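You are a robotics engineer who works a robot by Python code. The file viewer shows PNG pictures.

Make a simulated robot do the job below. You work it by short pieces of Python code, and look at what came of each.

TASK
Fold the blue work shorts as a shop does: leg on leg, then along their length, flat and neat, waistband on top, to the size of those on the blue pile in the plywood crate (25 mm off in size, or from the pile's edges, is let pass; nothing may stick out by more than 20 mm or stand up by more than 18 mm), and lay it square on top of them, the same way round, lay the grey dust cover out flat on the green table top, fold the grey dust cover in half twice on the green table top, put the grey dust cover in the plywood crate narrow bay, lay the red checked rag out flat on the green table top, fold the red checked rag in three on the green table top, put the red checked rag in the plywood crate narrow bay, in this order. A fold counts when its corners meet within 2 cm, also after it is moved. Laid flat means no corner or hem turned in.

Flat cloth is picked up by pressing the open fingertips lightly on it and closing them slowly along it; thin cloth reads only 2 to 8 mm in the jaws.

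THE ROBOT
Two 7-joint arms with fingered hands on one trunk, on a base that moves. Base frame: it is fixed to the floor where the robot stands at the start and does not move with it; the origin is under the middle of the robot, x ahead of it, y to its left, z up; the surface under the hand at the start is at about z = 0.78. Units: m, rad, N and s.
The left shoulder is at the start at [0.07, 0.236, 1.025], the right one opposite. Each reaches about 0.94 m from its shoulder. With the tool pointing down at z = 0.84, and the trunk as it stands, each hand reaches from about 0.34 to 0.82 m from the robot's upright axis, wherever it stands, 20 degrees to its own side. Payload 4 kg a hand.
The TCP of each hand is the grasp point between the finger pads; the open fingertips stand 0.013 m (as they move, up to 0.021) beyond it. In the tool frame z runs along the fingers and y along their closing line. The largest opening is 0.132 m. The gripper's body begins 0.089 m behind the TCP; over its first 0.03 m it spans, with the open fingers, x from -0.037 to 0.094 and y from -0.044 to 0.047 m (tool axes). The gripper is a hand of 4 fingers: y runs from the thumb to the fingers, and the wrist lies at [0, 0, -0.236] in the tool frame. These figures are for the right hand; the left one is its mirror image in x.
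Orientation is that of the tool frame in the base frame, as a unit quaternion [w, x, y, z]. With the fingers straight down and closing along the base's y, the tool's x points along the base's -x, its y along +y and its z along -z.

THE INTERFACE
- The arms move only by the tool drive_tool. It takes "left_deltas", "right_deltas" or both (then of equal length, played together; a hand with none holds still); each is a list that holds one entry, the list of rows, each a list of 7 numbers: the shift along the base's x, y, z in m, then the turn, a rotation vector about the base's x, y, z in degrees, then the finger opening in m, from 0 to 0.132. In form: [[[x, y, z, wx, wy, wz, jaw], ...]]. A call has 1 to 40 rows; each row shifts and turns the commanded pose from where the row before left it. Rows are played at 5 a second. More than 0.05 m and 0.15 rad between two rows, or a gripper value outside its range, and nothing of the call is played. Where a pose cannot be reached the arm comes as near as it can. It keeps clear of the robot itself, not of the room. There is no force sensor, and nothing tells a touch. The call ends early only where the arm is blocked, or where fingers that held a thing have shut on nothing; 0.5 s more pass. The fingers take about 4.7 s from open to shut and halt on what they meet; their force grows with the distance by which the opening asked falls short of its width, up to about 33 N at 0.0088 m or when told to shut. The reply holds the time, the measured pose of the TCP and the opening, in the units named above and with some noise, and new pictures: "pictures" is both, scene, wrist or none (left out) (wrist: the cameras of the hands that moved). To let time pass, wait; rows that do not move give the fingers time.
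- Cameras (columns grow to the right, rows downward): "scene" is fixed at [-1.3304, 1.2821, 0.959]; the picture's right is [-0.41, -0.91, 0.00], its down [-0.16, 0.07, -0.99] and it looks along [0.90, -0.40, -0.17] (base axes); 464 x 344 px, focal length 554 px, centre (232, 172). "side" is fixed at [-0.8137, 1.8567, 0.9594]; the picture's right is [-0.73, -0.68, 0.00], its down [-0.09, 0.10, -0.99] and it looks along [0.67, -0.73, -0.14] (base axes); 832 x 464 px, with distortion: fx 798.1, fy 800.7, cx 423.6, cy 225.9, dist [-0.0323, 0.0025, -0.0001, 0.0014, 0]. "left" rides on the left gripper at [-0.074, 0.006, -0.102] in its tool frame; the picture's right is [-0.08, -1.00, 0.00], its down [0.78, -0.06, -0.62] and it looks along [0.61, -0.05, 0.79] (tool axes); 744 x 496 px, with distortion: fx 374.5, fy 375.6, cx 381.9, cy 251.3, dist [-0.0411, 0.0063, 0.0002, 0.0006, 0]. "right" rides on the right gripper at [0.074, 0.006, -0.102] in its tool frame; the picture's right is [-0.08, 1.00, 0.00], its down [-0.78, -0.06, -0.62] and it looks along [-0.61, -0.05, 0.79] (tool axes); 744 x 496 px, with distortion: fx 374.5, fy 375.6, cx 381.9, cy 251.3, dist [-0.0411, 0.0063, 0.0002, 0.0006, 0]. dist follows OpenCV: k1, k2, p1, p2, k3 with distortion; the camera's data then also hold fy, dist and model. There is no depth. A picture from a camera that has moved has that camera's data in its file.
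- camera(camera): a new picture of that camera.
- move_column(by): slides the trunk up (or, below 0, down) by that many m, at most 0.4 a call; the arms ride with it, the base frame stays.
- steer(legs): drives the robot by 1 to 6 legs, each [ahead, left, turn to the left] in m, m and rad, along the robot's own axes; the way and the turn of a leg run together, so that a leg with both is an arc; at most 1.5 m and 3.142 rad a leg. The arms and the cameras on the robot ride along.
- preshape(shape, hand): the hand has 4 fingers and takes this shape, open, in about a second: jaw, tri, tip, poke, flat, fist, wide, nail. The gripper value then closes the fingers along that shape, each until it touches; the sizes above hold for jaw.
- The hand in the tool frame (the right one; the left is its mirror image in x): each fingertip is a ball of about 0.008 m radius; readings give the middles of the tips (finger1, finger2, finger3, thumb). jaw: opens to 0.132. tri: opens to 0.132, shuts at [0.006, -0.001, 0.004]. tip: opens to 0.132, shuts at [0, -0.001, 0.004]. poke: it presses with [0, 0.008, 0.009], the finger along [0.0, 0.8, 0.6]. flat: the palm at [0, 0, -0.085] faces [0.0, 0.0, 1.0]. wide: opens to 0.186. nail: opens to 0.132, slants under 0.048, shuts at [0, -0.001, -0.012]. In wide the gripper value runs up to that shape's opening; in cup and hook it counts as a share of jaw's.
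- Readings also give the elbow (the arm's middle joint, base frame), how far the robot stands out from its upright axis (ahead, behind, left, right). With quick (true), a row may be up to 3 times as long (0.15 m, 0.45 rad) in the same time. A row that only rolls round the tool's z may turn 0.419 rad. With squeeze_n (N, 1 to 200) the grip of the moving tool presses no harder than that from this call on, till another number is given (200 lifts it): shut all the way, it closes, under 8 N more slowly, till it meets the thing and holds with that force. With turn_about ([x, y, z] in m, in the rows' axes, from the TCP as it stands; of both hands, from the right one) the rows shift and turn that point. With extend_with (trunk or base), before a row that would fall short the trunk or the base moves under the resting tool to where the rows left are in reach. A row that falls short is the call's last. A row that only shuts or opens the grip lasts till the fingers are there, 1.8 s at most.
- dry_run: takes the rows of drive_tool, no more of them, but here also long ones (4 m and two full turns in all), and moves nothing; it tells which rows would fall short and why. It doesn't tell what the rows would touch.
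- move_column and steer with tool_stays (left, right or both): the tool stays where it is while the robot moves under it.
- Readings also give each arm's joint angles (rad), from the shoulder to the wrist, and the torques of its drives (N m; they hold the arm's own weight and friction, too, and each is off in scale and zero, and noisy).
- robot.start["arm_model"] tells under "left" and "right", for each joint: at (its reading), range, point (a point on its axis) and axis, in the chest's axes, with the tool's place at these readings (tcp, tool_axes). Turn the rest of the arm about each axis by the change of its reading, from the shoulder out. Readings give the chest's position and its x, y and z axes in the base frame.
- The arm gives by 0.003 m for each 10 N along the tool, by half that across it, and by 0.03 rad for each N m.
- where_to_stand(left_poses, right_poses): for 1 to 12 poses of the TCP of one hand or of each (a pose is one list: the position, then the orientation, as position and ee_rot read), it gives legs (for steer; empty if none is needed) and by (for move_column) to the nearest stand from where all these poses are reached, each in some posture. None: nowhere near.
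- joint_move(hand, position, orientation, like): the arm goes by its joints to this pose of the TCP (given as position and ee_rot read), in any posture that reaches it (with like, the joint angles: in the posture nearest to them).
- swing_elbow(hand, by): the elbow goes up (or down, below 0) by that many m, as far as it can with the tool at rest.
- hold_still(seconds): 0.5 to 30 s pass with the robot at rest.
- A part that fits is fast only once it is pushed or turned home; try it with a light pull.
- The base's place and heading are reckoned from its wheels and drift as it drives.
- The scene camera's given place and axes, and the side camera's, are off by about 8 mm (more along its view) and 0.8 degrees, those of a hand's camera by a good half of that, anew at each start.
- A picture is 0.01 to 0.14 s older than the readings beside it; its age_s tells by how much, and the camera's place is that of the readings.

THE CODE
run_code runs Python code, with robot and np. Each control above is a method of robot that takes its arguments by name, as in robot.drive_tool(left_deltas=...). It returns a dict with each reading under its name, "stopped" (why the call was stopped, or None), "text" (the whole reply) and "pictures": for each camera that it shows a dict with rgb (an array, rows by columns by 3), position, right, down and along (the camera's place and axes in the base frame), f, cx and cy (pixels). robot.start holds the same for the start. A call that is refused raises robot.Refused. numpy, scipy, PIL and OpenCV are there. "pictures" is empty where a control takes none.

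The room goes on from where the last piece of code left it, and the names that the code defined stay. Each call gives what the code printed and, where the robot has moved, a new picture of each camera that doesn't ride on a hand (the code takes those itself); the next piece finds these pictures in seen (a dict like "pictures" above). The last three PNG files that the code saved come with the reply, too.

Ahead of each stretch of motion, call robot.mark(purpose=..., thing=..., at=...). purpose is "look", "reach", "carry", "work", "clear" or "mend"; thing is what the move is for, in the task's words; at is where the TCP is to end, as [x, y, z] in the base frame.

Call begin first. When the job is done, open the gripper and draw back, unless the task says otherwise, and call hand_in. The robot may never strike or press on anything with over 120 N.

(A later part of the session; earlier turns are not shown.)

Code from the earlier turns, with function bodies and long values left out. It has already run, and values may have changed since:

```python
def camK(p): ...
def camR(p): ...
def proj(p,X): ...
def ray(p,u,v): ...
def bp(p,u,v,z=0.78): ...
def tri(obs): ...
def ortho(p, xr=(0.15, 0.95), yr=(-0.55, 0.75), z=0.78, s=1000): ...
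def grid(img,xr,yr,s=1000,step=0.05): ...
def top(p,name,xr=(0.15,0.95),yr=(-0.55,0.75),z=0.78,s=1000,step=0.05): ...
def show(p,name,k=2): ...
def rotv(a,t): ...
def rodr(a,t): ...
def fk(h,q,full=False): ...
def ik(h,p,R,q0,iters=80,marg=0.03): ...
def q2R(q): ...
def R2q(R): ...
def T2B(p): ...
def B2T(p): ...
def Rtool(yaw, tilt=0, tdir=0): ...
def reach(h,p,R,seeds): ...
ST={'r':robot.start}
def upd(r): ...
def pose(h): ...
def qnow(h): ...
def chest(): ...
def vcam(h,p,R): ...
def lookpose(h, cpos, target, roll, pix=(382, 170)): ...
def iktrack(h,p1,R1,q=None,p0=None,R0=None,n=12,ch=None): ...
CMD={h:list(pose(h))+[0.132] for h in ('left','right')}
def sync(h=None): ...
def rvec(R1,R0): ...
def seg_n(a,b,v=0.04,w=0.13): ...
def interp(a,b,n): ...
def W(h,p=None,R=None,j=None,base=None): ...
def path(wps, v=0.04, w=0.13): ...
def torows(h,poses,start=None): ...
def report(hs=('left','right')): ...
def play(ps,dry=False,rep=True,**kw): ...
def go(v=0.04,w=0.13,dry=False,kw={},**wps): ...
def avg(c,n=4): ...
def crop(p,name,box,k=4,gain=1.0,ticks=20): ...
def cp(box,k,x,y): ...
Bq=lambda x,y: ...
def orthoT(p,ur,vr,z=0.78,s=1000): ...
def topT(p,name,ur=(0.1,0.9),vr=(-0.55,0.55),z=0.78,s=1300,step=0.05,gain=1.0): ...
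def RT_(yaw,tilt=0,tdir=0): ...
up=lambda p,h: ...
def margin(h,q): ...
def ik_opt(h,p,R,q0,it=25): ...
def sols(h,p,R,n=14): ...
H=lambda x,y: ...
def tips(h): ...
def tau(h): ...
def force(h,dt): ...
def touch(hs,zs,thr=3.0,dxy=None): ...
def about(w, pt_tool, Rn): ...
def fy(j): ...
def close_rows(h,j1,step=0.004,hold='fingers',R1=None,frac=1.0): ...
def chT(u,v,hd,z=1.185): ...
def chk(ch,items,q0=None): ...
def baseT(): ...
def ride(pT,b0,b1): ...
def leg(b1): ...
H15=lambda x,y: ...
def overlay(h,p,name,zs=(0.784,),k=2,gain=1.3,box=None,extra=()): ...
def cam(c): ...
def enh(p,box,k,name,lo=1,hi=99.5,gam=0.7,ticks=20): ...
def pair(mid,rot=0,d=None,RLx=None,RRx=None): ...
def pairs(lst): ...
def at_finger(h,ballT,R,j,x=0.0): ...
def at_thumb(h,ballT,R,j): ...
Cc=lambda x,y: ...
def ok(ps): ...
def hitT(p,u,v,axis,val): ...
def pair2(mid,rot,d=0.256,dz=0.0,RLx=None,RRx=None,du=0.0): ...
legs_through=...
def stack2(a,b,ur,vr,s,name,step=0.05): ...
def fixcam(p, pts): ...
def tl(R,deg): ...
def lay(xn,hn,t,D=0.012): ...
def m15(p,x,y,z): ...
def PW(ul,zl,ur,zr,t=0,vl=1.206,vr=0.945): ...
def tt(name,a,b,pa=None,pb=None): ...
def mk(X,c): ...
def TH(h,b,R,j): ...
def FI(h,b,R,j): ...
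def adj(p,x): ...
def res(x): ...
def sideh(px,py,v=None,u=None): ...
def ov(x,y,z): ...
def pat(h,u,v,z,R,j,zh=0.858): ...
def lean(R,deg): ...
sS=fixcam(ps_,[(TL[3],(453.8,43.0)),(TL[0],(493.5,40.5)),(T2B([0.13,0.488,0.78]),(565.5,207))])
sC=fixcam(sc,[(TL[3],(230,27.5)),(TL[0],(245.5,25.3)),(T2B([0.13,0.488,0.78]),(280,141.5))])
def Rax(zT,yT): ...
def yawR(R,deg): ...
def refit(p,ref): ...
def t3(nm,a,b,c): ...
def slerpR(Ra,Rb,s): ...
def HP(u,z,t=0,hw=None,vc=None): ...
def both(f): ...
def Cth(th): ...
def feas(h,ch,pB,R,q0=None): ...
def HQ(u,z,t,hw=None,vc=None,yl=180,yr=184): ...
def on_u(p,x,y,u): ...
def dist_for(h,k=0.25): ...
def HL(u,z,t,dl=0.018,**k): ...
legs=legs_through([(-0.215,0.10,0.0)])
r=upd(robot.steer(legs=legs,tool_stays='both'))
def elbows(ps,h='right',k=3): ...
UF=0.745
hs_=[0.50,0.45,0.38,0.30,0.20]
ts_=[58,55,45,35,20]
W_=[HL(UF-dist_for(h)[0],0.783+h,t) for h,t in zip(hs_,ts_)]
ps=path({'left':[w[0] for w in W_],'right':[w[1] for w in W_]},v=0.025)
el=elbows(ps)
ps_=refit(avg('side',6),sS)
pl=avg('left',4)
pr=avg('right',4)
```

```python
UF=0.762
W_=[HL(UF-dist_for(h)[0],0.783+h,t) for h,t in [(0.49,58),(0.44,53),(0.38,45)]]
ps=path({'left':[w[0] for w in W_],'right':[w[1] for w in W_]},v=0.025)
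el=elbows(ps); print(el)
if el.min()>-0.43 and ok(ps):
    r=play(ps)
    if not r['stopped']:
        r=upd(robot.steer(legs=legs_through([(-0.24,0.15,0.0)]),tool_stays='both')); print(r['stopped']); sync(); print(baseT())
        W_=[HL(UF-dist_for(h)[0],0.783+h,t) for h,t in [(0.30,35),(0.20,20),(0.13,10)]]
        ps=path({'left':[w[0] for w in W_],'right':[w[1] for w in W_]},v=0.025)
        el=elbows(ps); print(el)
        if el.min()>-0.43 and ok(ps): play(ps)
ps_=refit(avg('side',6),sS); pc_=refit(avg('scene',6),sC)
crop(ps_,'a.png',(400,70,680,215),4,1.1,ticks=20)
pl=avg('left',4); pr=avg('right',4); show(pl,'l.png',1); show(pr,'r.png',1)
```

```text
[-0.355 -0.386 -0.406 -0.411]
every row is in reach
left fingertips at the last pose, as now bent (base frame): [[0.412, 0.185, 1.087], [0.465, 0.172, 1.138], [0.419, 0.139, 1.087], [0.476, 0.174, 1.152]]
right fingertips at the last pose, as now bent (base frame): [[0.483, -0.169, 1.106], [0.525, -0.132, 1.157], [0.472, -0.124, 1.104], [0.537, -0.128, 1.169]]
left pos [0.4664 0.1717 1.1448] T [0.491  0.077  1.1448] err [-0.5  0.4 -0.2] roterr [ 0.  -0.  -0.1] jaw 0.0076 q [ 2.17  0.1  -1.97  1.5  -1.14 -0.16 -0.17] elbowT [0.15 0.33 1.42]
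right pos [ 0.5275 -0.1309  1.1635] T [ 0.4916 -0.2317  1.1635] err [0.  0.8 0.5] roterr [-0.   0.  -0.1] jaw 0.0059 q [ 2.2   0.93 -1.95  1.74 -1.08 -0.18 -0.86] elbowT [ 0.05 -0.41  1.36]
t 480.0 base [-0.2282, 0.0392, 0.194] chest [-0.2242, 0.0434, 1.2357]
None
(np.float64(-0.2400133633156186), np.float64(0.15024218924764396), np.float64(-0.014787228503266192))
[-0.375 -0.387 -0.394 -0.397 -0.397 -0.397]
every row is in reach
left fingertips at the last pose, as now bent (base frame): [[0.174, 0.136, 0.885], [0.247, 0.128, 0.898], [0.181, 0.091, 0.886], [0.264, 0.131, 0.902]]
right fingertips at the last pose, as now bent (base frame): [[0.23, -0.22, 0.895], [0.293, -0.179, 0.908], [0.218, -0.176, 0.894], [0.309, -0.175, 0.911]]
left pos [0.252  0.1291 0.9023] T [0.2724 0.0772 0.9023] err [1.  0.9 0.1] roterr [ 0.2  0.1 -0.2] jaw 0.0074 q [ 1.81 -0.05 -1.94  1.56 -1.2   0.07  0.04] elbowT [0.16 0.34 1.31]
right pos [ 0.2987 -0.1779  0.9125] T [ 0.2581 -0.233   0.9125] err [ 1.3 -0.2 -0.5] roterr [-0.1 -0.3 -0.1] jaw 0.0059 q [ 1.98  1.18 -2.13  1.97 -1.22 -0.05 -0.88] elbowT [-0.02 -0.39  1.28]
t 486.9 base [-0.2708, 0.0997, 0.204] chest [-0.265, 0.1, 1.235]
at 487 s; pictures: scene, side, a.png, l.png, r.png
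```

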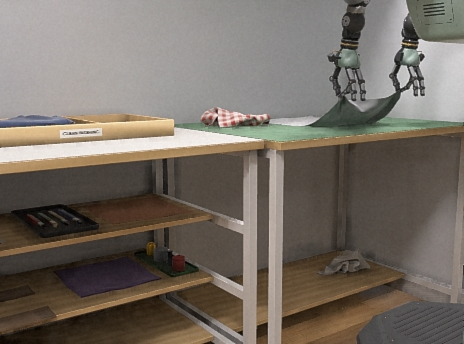

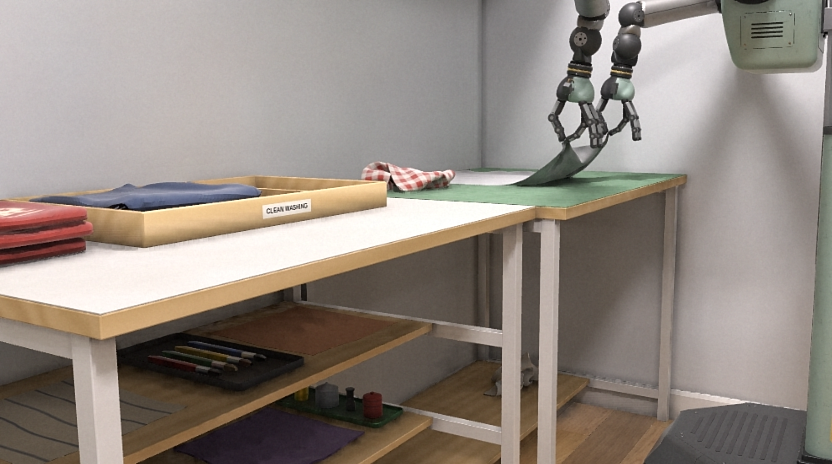

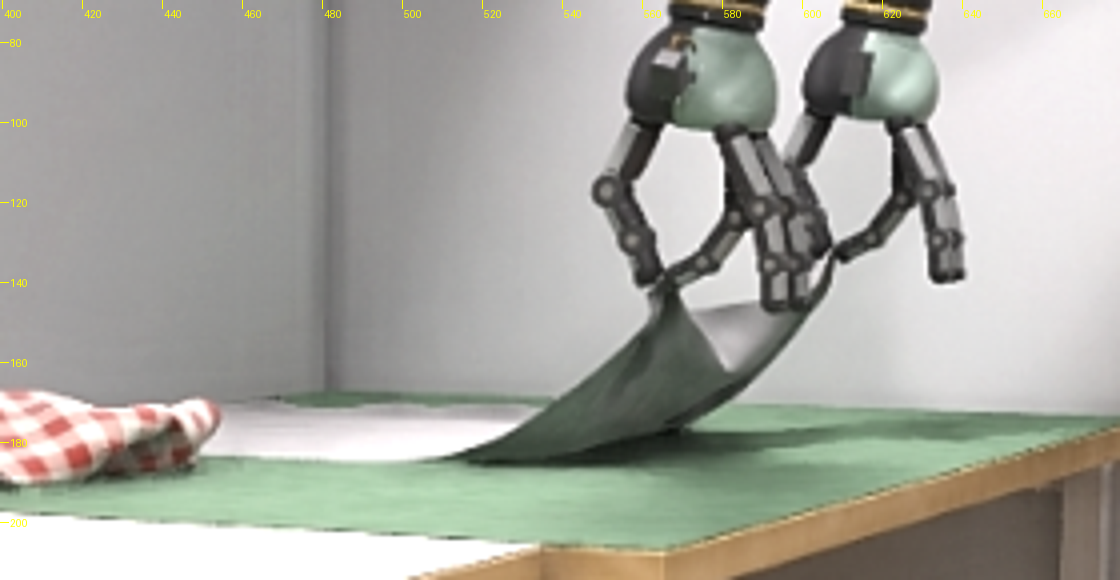

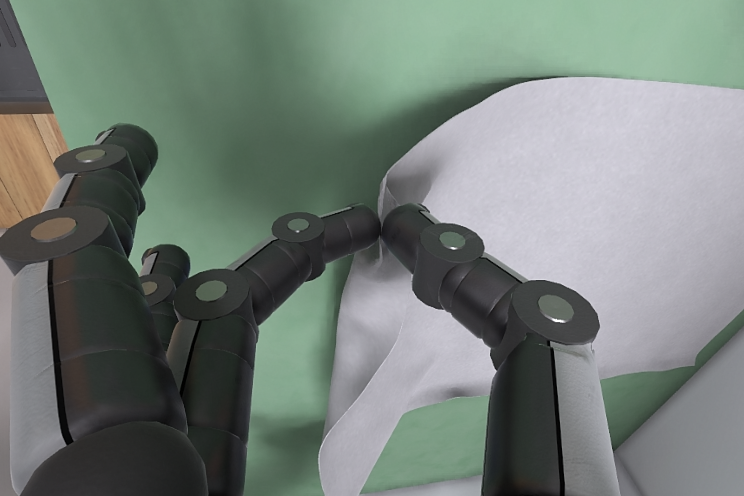

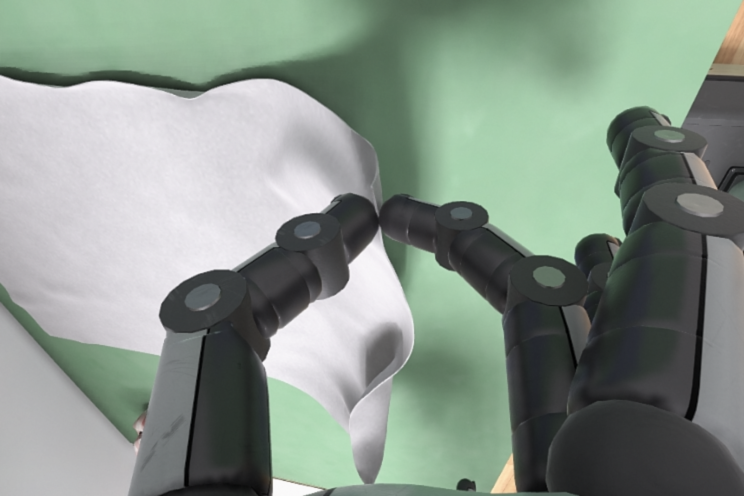

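```python
pl=avg('left',6); pr=avg('right',6)
topT(pl,'a.png',ur=(0.1,0.85),vr=(-0.35,0.25),z=0.783,s=1200)
topT(pr,'b.png',ur=(0.1,0.85),vr=(-0.35,0.25),z=0.783,s=1200)
enh(pr,(0,50,420,250),3,'c.png',lo=1,hi=99.7,gam=1.0)
```

```text
at 487 s; pictures: a.png, b.png, c.png
```

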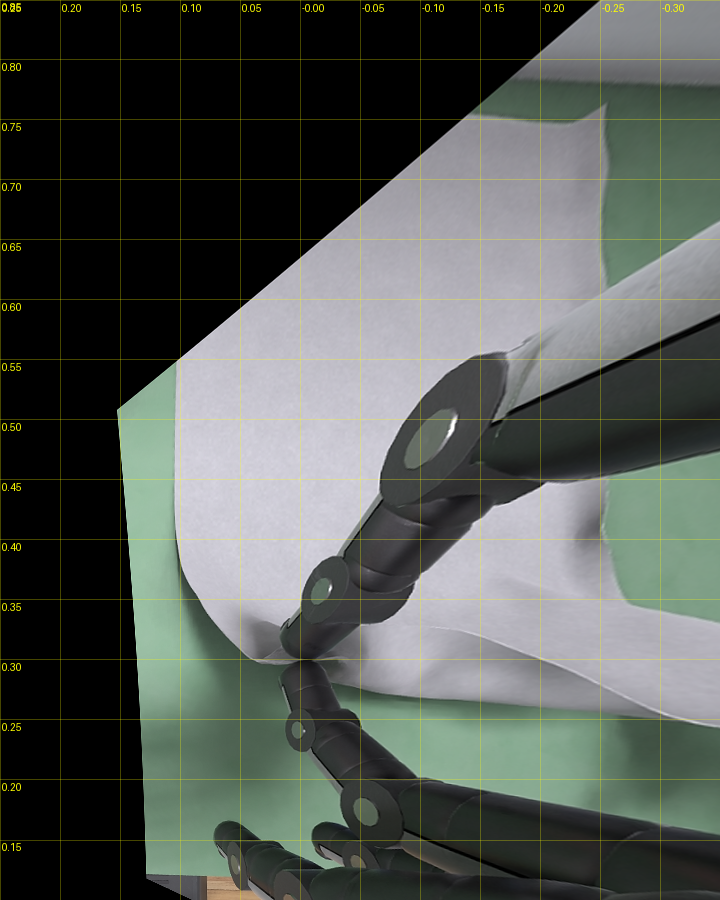

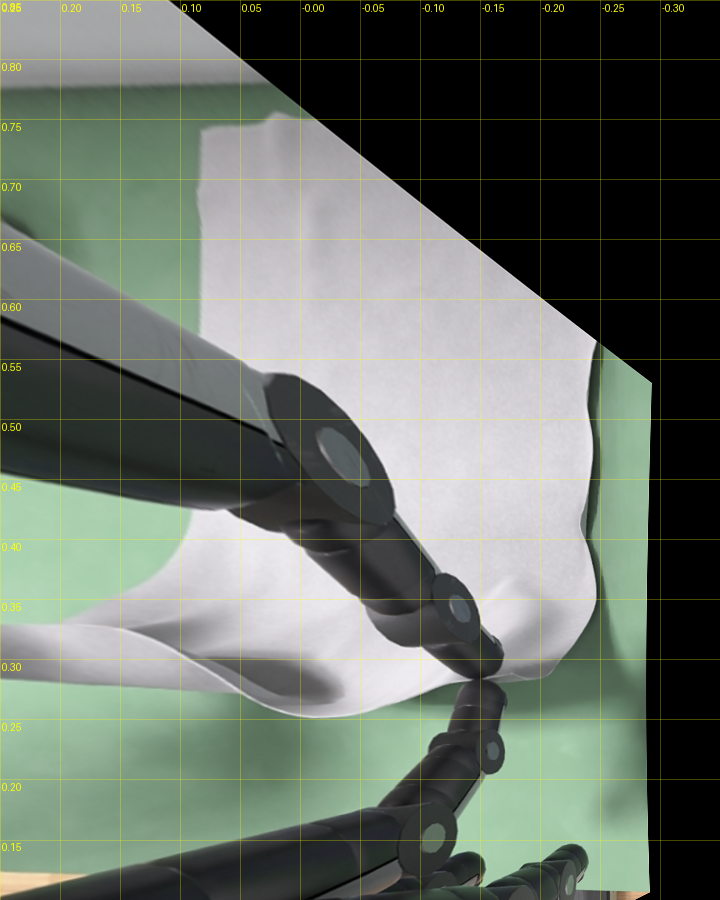

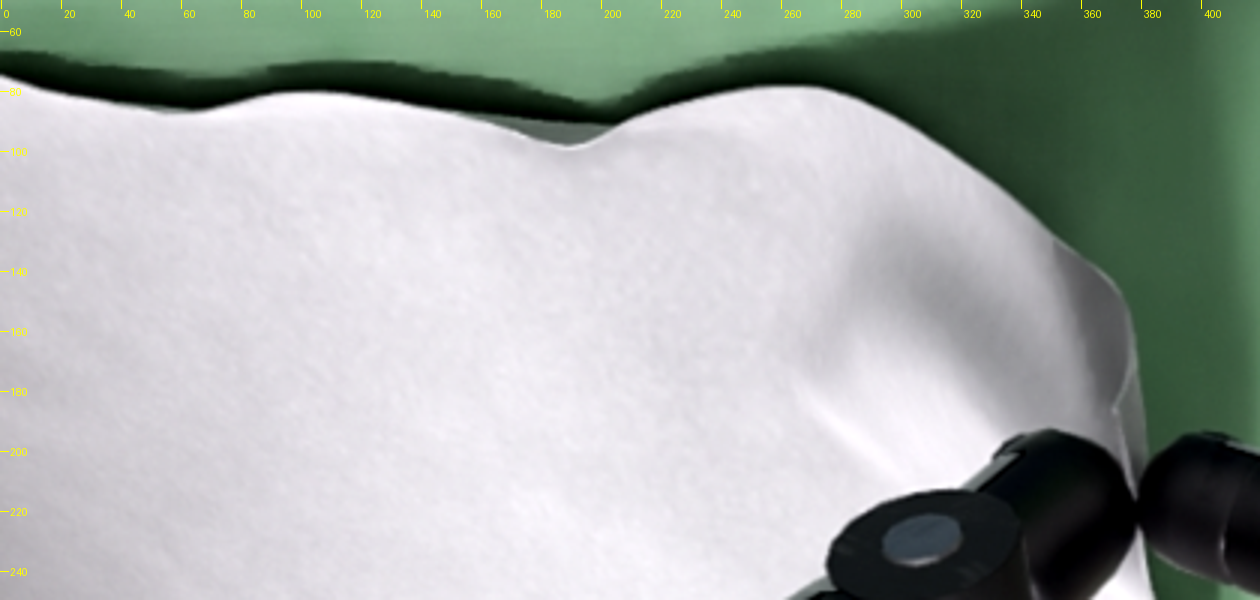

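```python
HW2=0.1625; VC2=-0.075
W_=[HL(0.238,0.89,6),HL(0.205,0.83,0)]
ps=path({'left':[w[0] for w in W_],'right':[w[1] for w in W_]},v=[0.008,0.015])
el=elbows(ps); print(el)
if el.min()>-0.43 and ok(ps): play(ps)
ps_=refit(avg('side',6),sS)
crop(ps_,'a.png',(440,110,680,215),4,1.1,ticks=20)
pl=avg('left',4); pr=avg('right',4); show(pl,'l.png',1); show(pr,'r.png',1)
```

```text
[-0.397 -0.396 -0.394 -0.394]
every row is in reach
left fingertips at the last pose, as now bent (base frame): [[0.122, 0.137, 0.822], [0.196, 0.129, 0.824], [0.13, 0.092, 0.824], [0.213, 0.132, 0.825]]
right fingertips at the last pose, as now bent (base frame): [[0.178, -0.236, 0.825], [0.242, -0.194, 0.826], [0.166, -0.191, 0.825], [0.258, -0.19, 0.826]]
left pos [0.2025 0.1293 0.827 ] T [0.2239 0.0871 0.827 ] err [ 1.4 -0.1  0.7] roterr [ 0.  -0.  -0.1] jaw 0.0074 q [ 1.67 -0.04 -2.    1.54 -1.14  0.11  0.01] elbowT [0.17 0.34 1.26]
right pos [ 0.248  -0.1931  0.8295] T [ 0.2054 -0.238   0.8295] err [ 0.4 -0.4 -0.5] roterr [ 0.  -0.2 -0.1] jaw 0.0059 q [ 1.78  1.15 -2.14  1.91 -1.18 -0.05 -0.92] elbowT [-0.01 -0.39  1.25]
t 489.4 base [-0.2708, 0.0997, 0.204] chest [-0.265, 0.0997, 1.2357]
at 490 s; pictures: scene, side, a.png, l.png, r.png
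```

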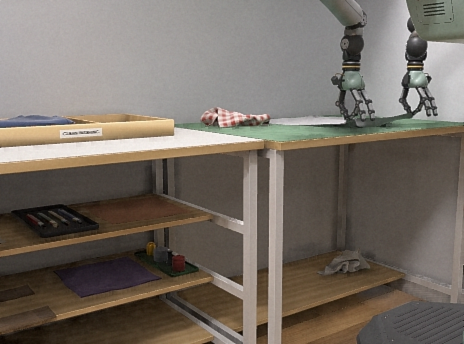

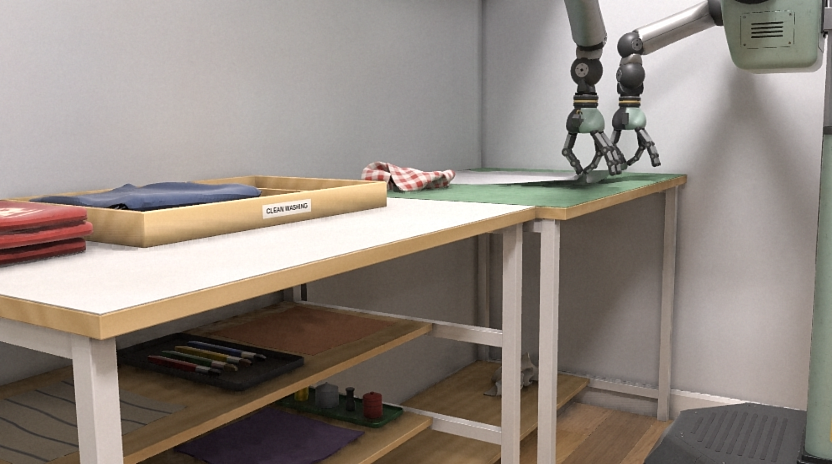

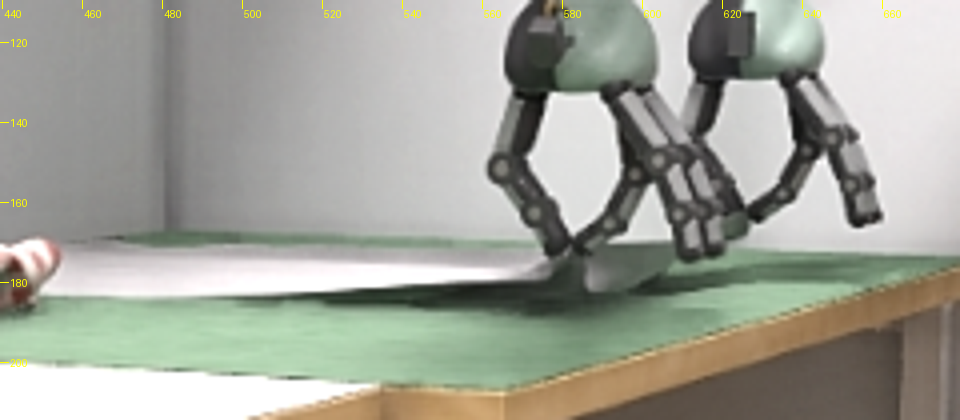

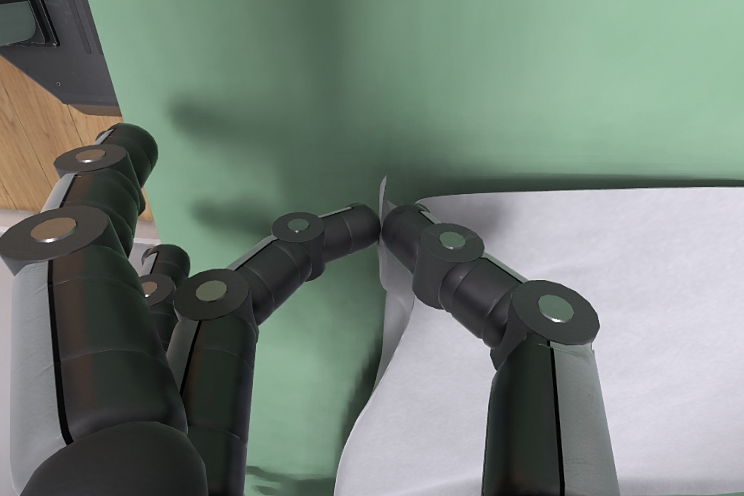

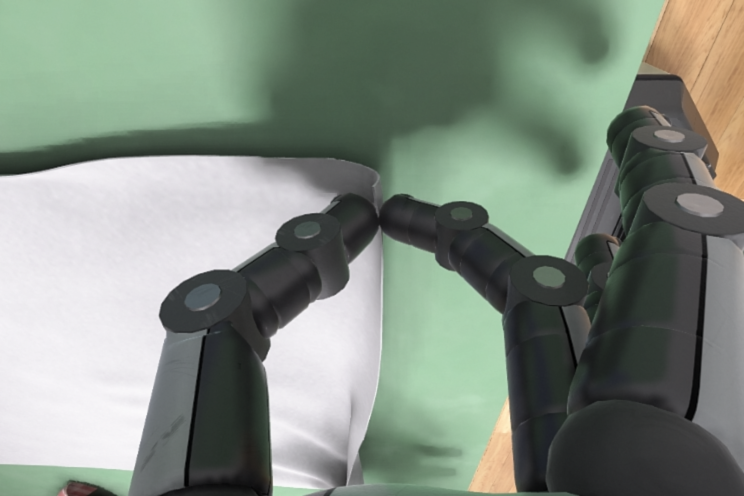

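```python
RLn=RT_(180,2.5,180); RRn=RT_(184,2.5,184)
go(left=[(T2B([0.213,0.091,0.800]),RLn,0.0)],right=[(T2B([0.196,-0.239,0.800]),RRn,0.0)],v=0.008)
robot.mark(purpose='clear',thing='grey dust cover',at=list(T2B([0.19,-0.075,0.80])))
rl=close_rows('left',0.028,step=0.006,hold='thumb'); rr=close_rows('right',0.028,step=0.006,hold='thumb')
play({'left':rl,'right':rr})
print([B2T(t).round(4) for t in tips('left')]);print([B2T(t).round(4) for t in tips('right')])
pl=avg('left',5); pr=avg('right',5); show(pl,'l0.png',1)
crop(pl,'l.png',(280,130,560,400),3,1.2); crop(pr,'r.png',(200,110,480,380),3,1.2)
```

```text
left pos [0.1921 0.1317 0.8004] T [0.2142 0.0915 0.8004] err [1.1 0.7 0.4] roterr [-0.  -0.4 -0.1] jaw 0.0074 q [ 1.62 -0.04 -2.03  1.51 -1.11  0.1  -0.01] elbowT [0.17 0.35 1.24]
right pos [ 0.2392 -0.1956  0.7988] T [ 0.1962 -0.2387  0.7988] err [ 0.2  0.4 -1.2] roterr [ 0.  -0.2 -0.1] jaw 0.0059 q [ 1.7   1.12 -2.15  1.86 -1.14 -0.05 -0.93] elbowT [ 0.   -0.38  1.24]
t 491.2 base [-0.2708, 0.0997, 0.204] chest [-0.265, 0.1, 1.2356]
left pos [0.178  0.1295 0.801 ] T [0.1999 0.0921 0.801 ] err [0.7 1.3 0.4] roterr [-0.  -0.4 -0.1] jaw 0.0252 q [ 1.61 -0.03 -2.02  1.56 -1.12  0.08  0.02] elbowT [0.17 0.35 1.24]
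right pos [ 0.2257 -0.1994  0.8001] T [ 0.1823 -0.2398  0.8001] err [ 0.2  0.3 -0.5] roterr [ 0.1 -0.3 -0.1] jaw 0.0274 q [ 1.71  1.16 -2.15  1.9  -1.15 -0.07 -0.92] elbowT [-0.01 -0.39  1.24]
t 492.7 base [-0.2708, 0.0997, 0.204] chest [-0.2654, 0.1001, 1.2356]
[array([0.0983, 0.1154, 0.817 ]), array([0.1786, 0.0918, 0.7957]), array([0.1003, 0.07  , 0.8148]), array([0.2224, 0.0926, 0.7956])]
[array([ 0.081 , -0.269 ,  0.8166]), array([ 0.1597, -0.2406,  0.7961]), array([ 0.0794, -0.2242,  0.8166]), array([ 0.2049, -0.2382,  0.7959])]
at 493 s; pictures: scene, side, l0.png, l.png, r.png
```

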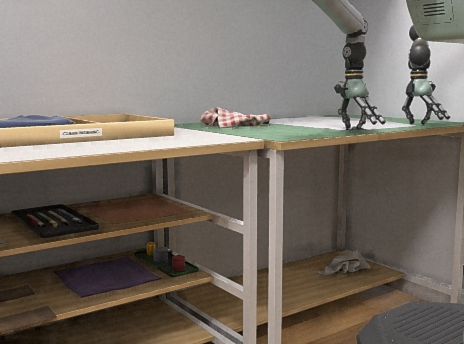

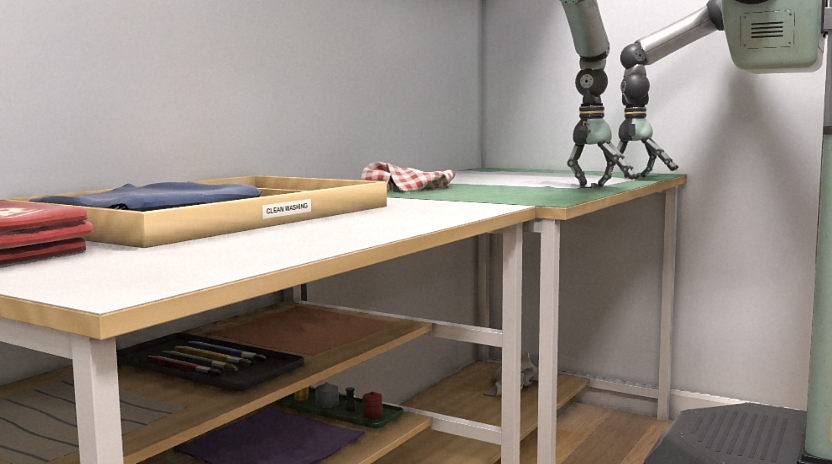

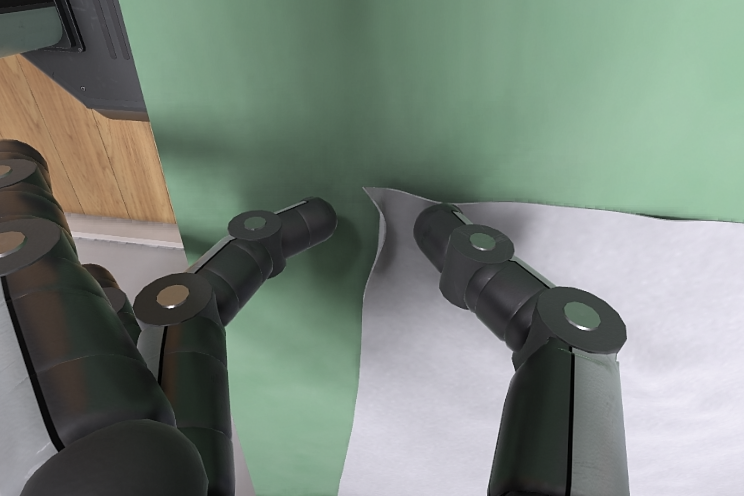

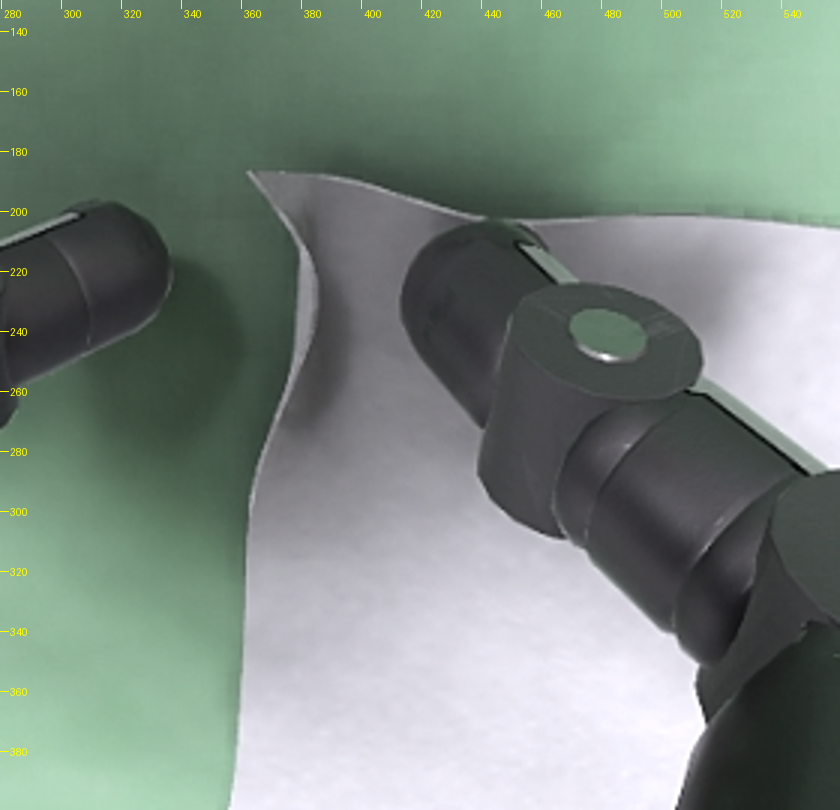

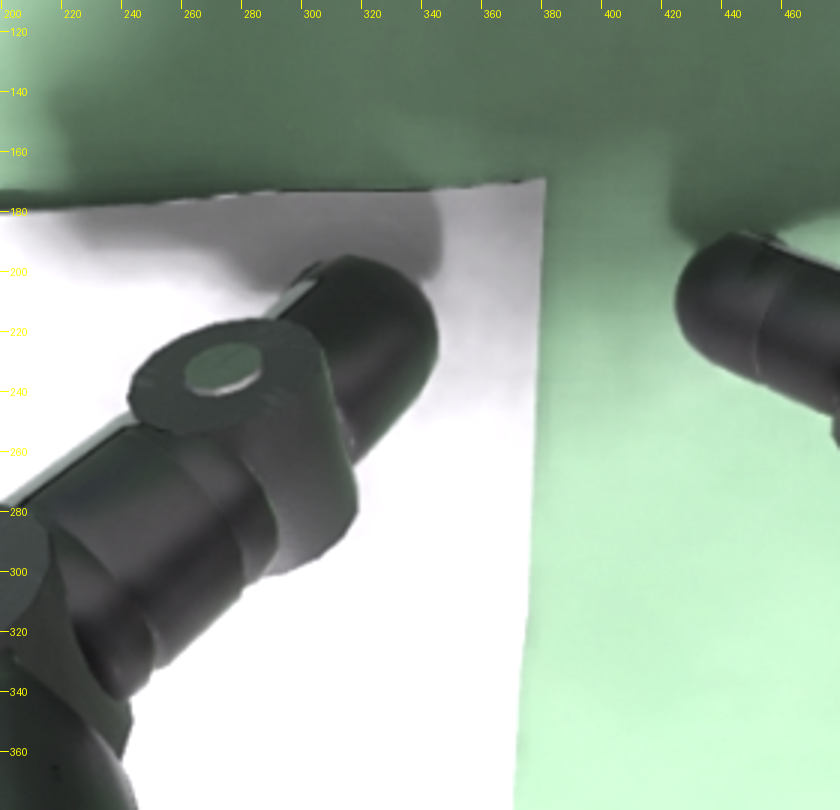

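```python
RLw=RT_(180,6,180)
wl=[TH('left',[0.216,0.091,0.7915],RLw,0.03),TH('left',[0.186,0.092,0.7905],RLw,0.032),TH('left',[0.180,0.092,0.81],RLw,0.034),(T2B([0.21,0.08,0.91]),RT_(180,12,0),0.04)]
pR=B2T(CMD['right'][0])
wr=[(T2B(pR+[0,0,0.01]),RRn,0.03),(T2B(pR+[0,0,0.03]),RRn,0.032),(T2B(pR+[0.005,0,0.05]),RRn,0.034),(T2B([0.21,-0.235,0.91]),RT_(180,12,0),0.04)]
robot.mark(purpose='work',thing='grey dust cover',at=list(wl[1][0]))
ps=path({'left':wl,'right':wr},v=[0.005,0.008,0.01,0.03])
el=elbows(ps); print(el)
if el.min()>-0.43 and ok(ps): play(ps)
pl=avg('left',6); pr=avg('right',6); show(pl,'l.png',1); show(pr,'r.png',1)
ps_=refit(avg('side',8),sS)
crop(ps_,'a.png',(420,150,680,215),4,1.1,ticks=20)
```

```text
[-0.396 -0.397 -0.397 -0.414 -0.418]
every row is in reach
left fingertips at the last pose, as now bent (base frame): [[0.086, 0.123, 0.9], [0.171, 0.116, 0.899], [0.098, 0.078, 0.899], [0.214, 0.125, 0.911]]
right fingertips at the last pose, as now bent (base frame): [[0.155, -0.232, 0.9], [0.232, -0.193, 0.9], [0.147, -0.187, 0.899], [0.275, -0.185, 0.911]]
left pos [0.1907 0.12   0.9096] T [0.2105 0.0803 0.9096] err [ 0.4  0.4 -0.4] roterr [-0.   0.1 -0. ] jaw 0.0407 q [ 1.83 -0.03 -1.89  1.8  -1.24 -0.03  0.25] elbowT [0.16 0.35 1.32]
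right pos [ 0.2522 -0.1894  0.9088] T [ 0.2102 -0.2351  0.9088] err [ 0.2 -0.1 -1.2] roterr [-0.1 -0.   0. ] jaw 0.0389 q [ 1.93  1.34 -2.05  2.14 -1.27 -0.15 -0.79] elbowT [-0.07 -0.41  1.26]
t 496.4 base [-0.2708, 0.0997, 0.204] chest [-0.2659, 0.0995, 1.2365]
at 496 s; pictures: scene, side, l.png, r.png, a.png
```

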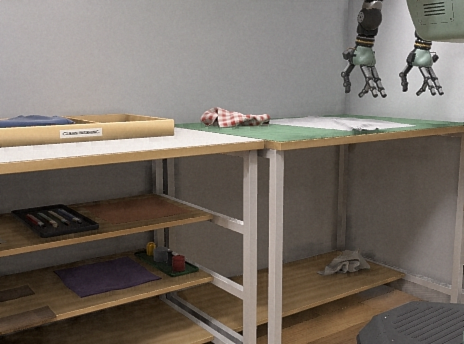

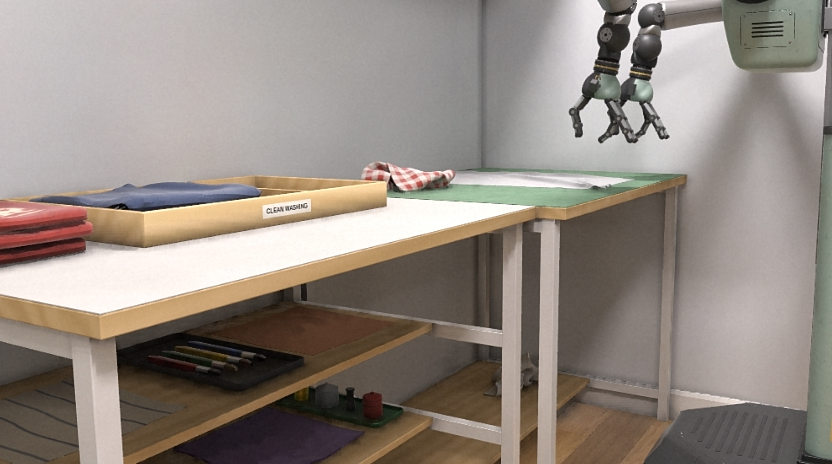

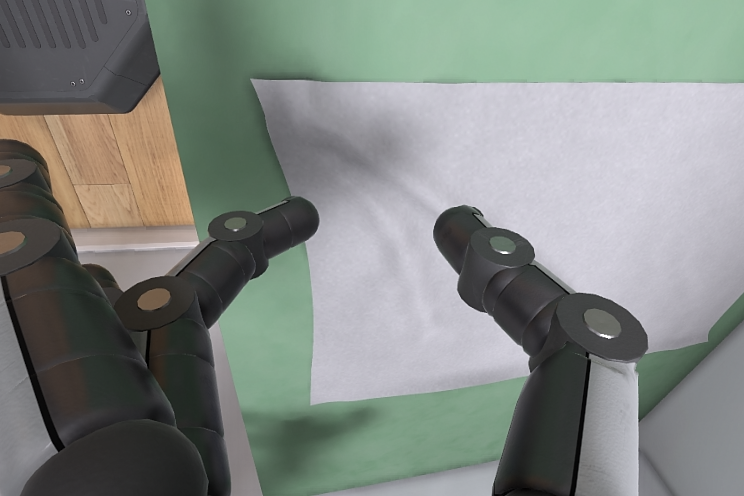

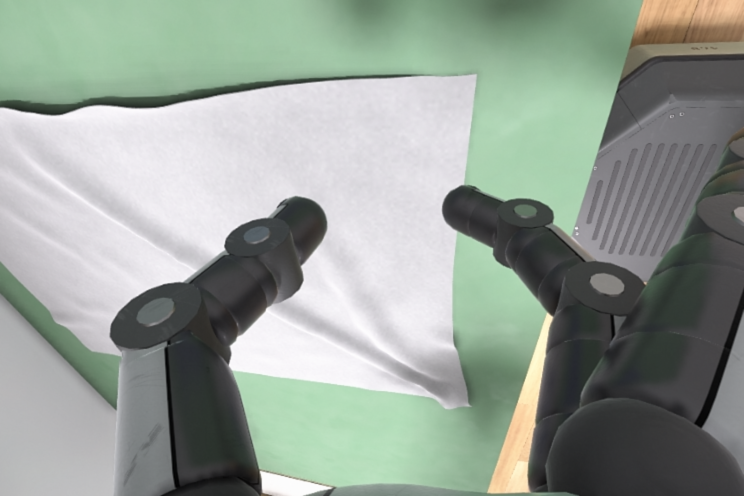

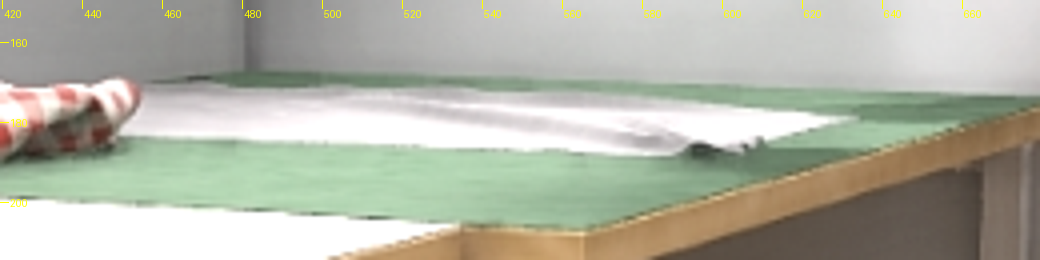

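```python
pl=avg('left',8); pr=avg('right',8)
topT(pl,'a.png',ur=(0.1,0.85),vr=(-0.35,0.25),z=0.783,s=1200)
topT(pr,'b.png',ur=(0.1,0.85),vr=(-0.35,0.25),z=0.783,s=1200)
tt('NL',(250,79),(470,405),pl,pr); tt('NR',(311,405),(476,74),pl,pr)
ps_=refit(avg('side',10),sS); enh(ps_,(440,160,650,200),6,'c.png',lo=0.5,hi=99.9,gam=2.0)
```

```text
NL [0.163 0.096 0.776] [array([-0.1, -0. ]), array([-0.1,  0. ])]
NR [ 0.182 -0.251  0.778] [array([-0.1,  0. ]), array([-0.2,  0. ])]
at 496 s; pictures: a.png, b.png, c.png
```

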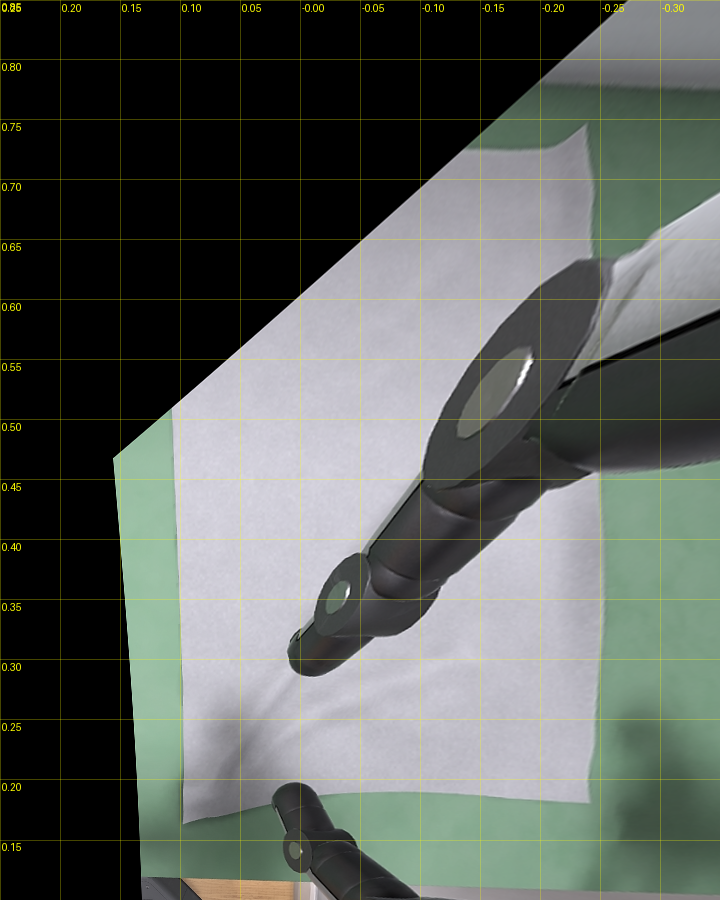

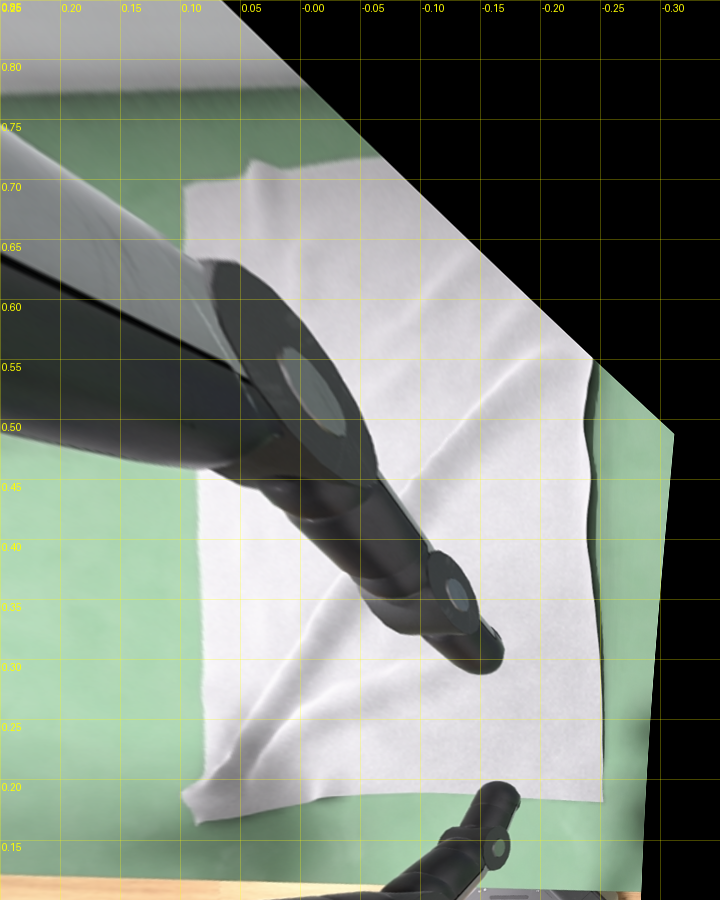

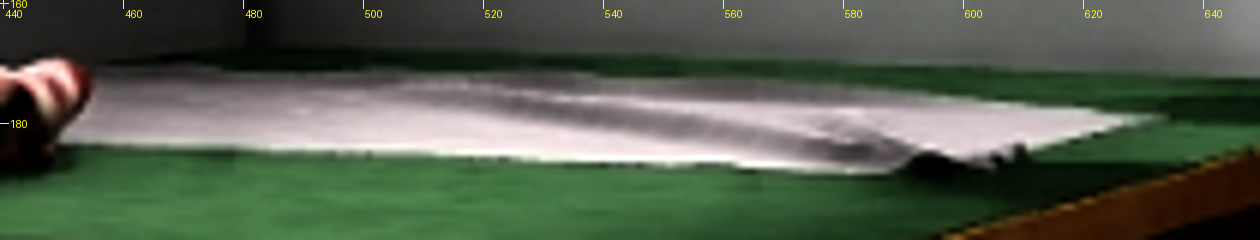

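```python
upd(robot.hold_still(seconds=2))
pl=avg('left',10); pr=avg('right',10)
enh(pl,(630,280,744,380),8,'a.png',lo=1,hi=99.7,gam=1.0)
enh(pr,(0,250,140,380),7,'b.png',lo=1,hi=99.7,gam=1.0)
enh(pr,(0,60,260,160),4,'c.png',lo=1,hi=99.7,gam=1.0)
print(B2T(pl['position']),B2T(pr['position']))
```

```text
[0.1859 0.1536 1.0082] [ 0.1833 -0.3051  1.0107]
at 498 s; pictures: scene, side, a.png, b.png, c.png
```

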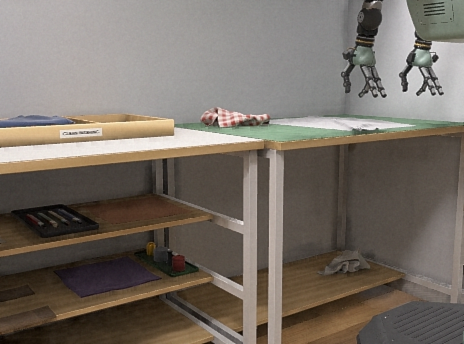

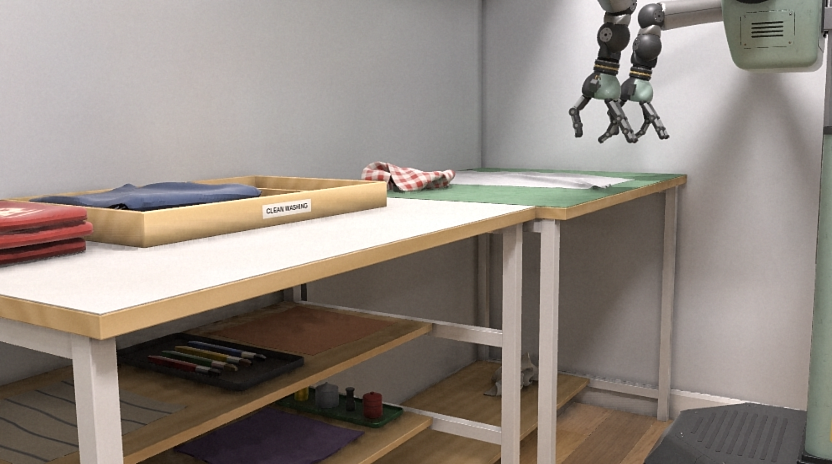

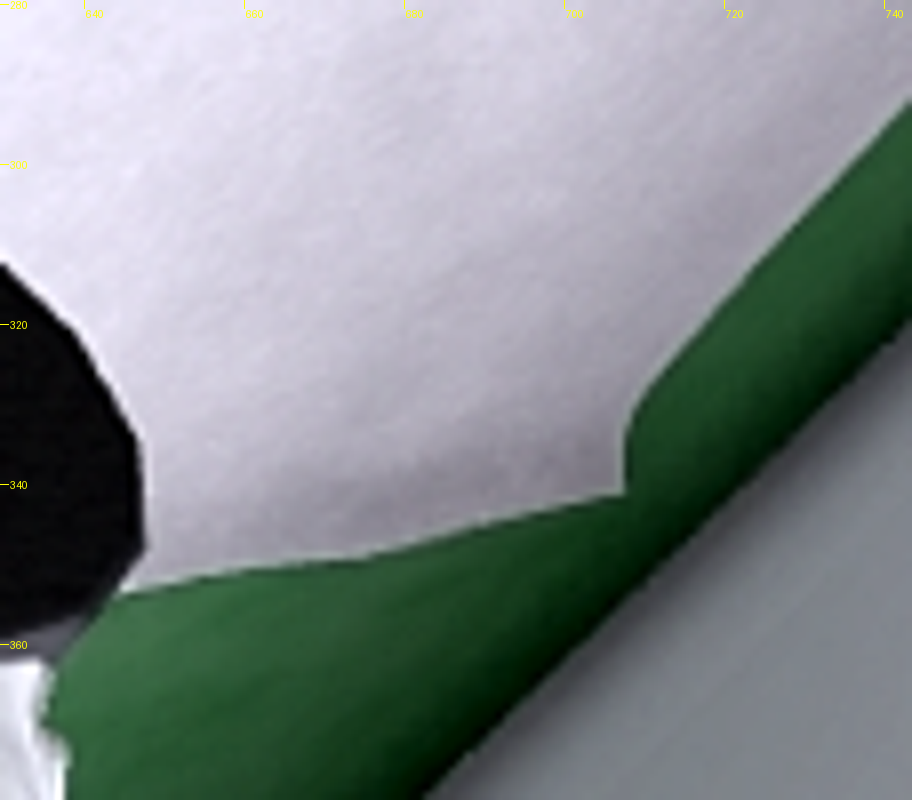

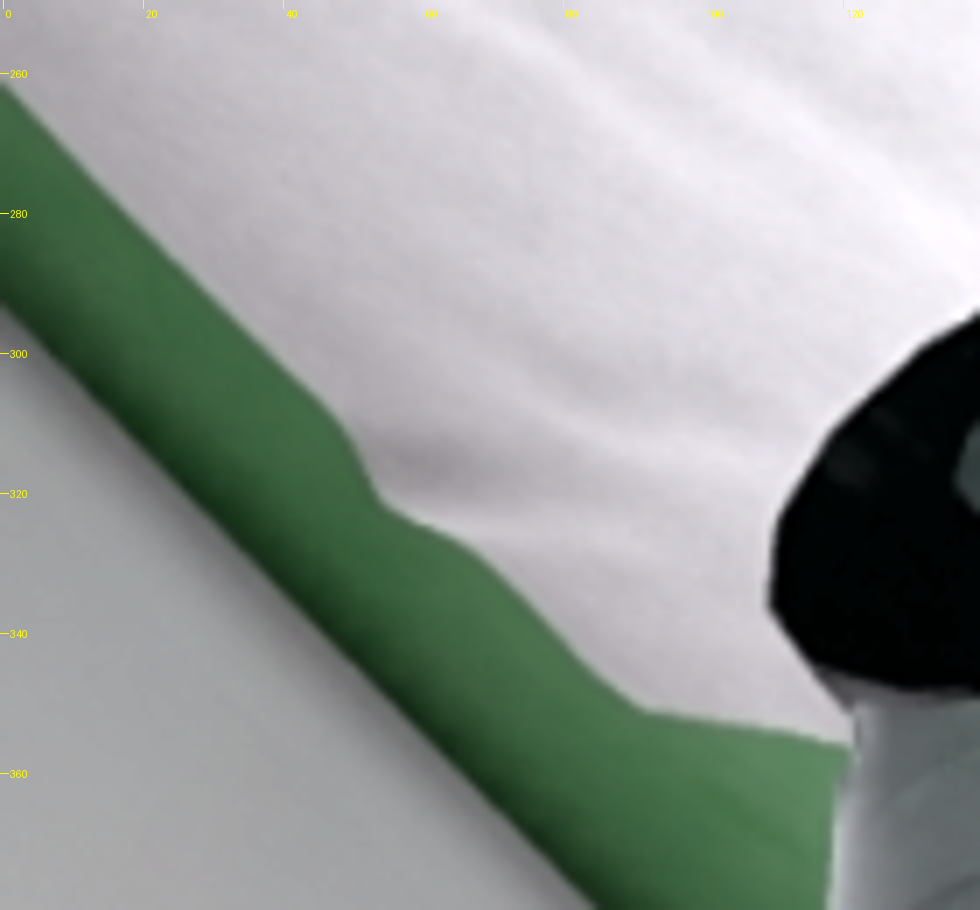

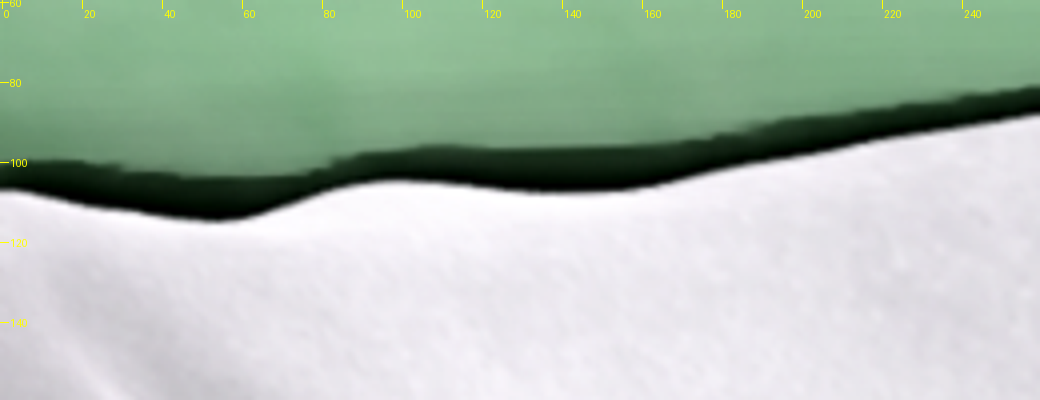

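```python
RLn=RT_(181,2.5,181); RRn=RT_(181,2.5,181)
pLn=np.array([0.187,0.088,0.797]); pRn=np.array([0.205,-0.2435,0.797])
robot.mark(purpose='reach',thing='grey dust cover',at=list(T2B(pLn)))
go(left=[(T2B(pLn+[0,0,0.03]),RLn,0.027),(T2B(pLn),RLn,0.024)],right=[(T2B(pRn+[0,0,0.03]),RRn,0.027),(T2B(pRn),RRn,0.024)],v=[0.03,0.012])
pl=avg('left',4); pr=avg('right',4)
crop(pl,'l.png',(260,110,500,300),4,1.2); crop(pr,'r.png',(260,110,500,300),4,1.2)
print([B2T(t).round(4) for t in tips('left')]);print([B2T(t).round(4) for t in tips('right')])
```

```text
left pos [0.1665 0.1231 0.7969] T [0.1874 0.0881 0.7969] err [ 0.4  0.2 -0.1] roterr [0.  0.  0.3] jaw 0.0247 q [ 1.59 -0.04 -2.    1.58 -1.14  0.06  0.07] elbowT [0.17 0.35 1.23]
right pos [ 0.2489 -0.1984  0.7958] T [ 0.2052 -0.2433  0.7958] err [ 0.2  0.2 -1.2] roterr [ 0.   0.2 -0.1] jaw 0.0238 q [ 1.7   1.1  -2.16  1.81 -1.13 -0.02 -0.9 ] elbowT [ 0.01 -0.38  1.24]
t 500.1 base [-0.2708, 0.0997, 0.204] chest [-0.2649, 0.1001, 1.2342]
[array([0.0859, 0.1084, 0.8127]), array([0.17  , 0.0876, 0.794 ]), array([0.0891, 0.0626, 0.8099]), array([0.2084, 0.0889, 0.7927])]
[array([ 0.1069, -0.2672,  0.8093]), array([ 0.186 , -0.2434,  0.7921]), array([ 0.106 , -0.2219,  0.8095]), array([ 0.2266, -0.243 ,  0.7923])]
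at 501 s; pictures: scene, side, l.png, r.png
```

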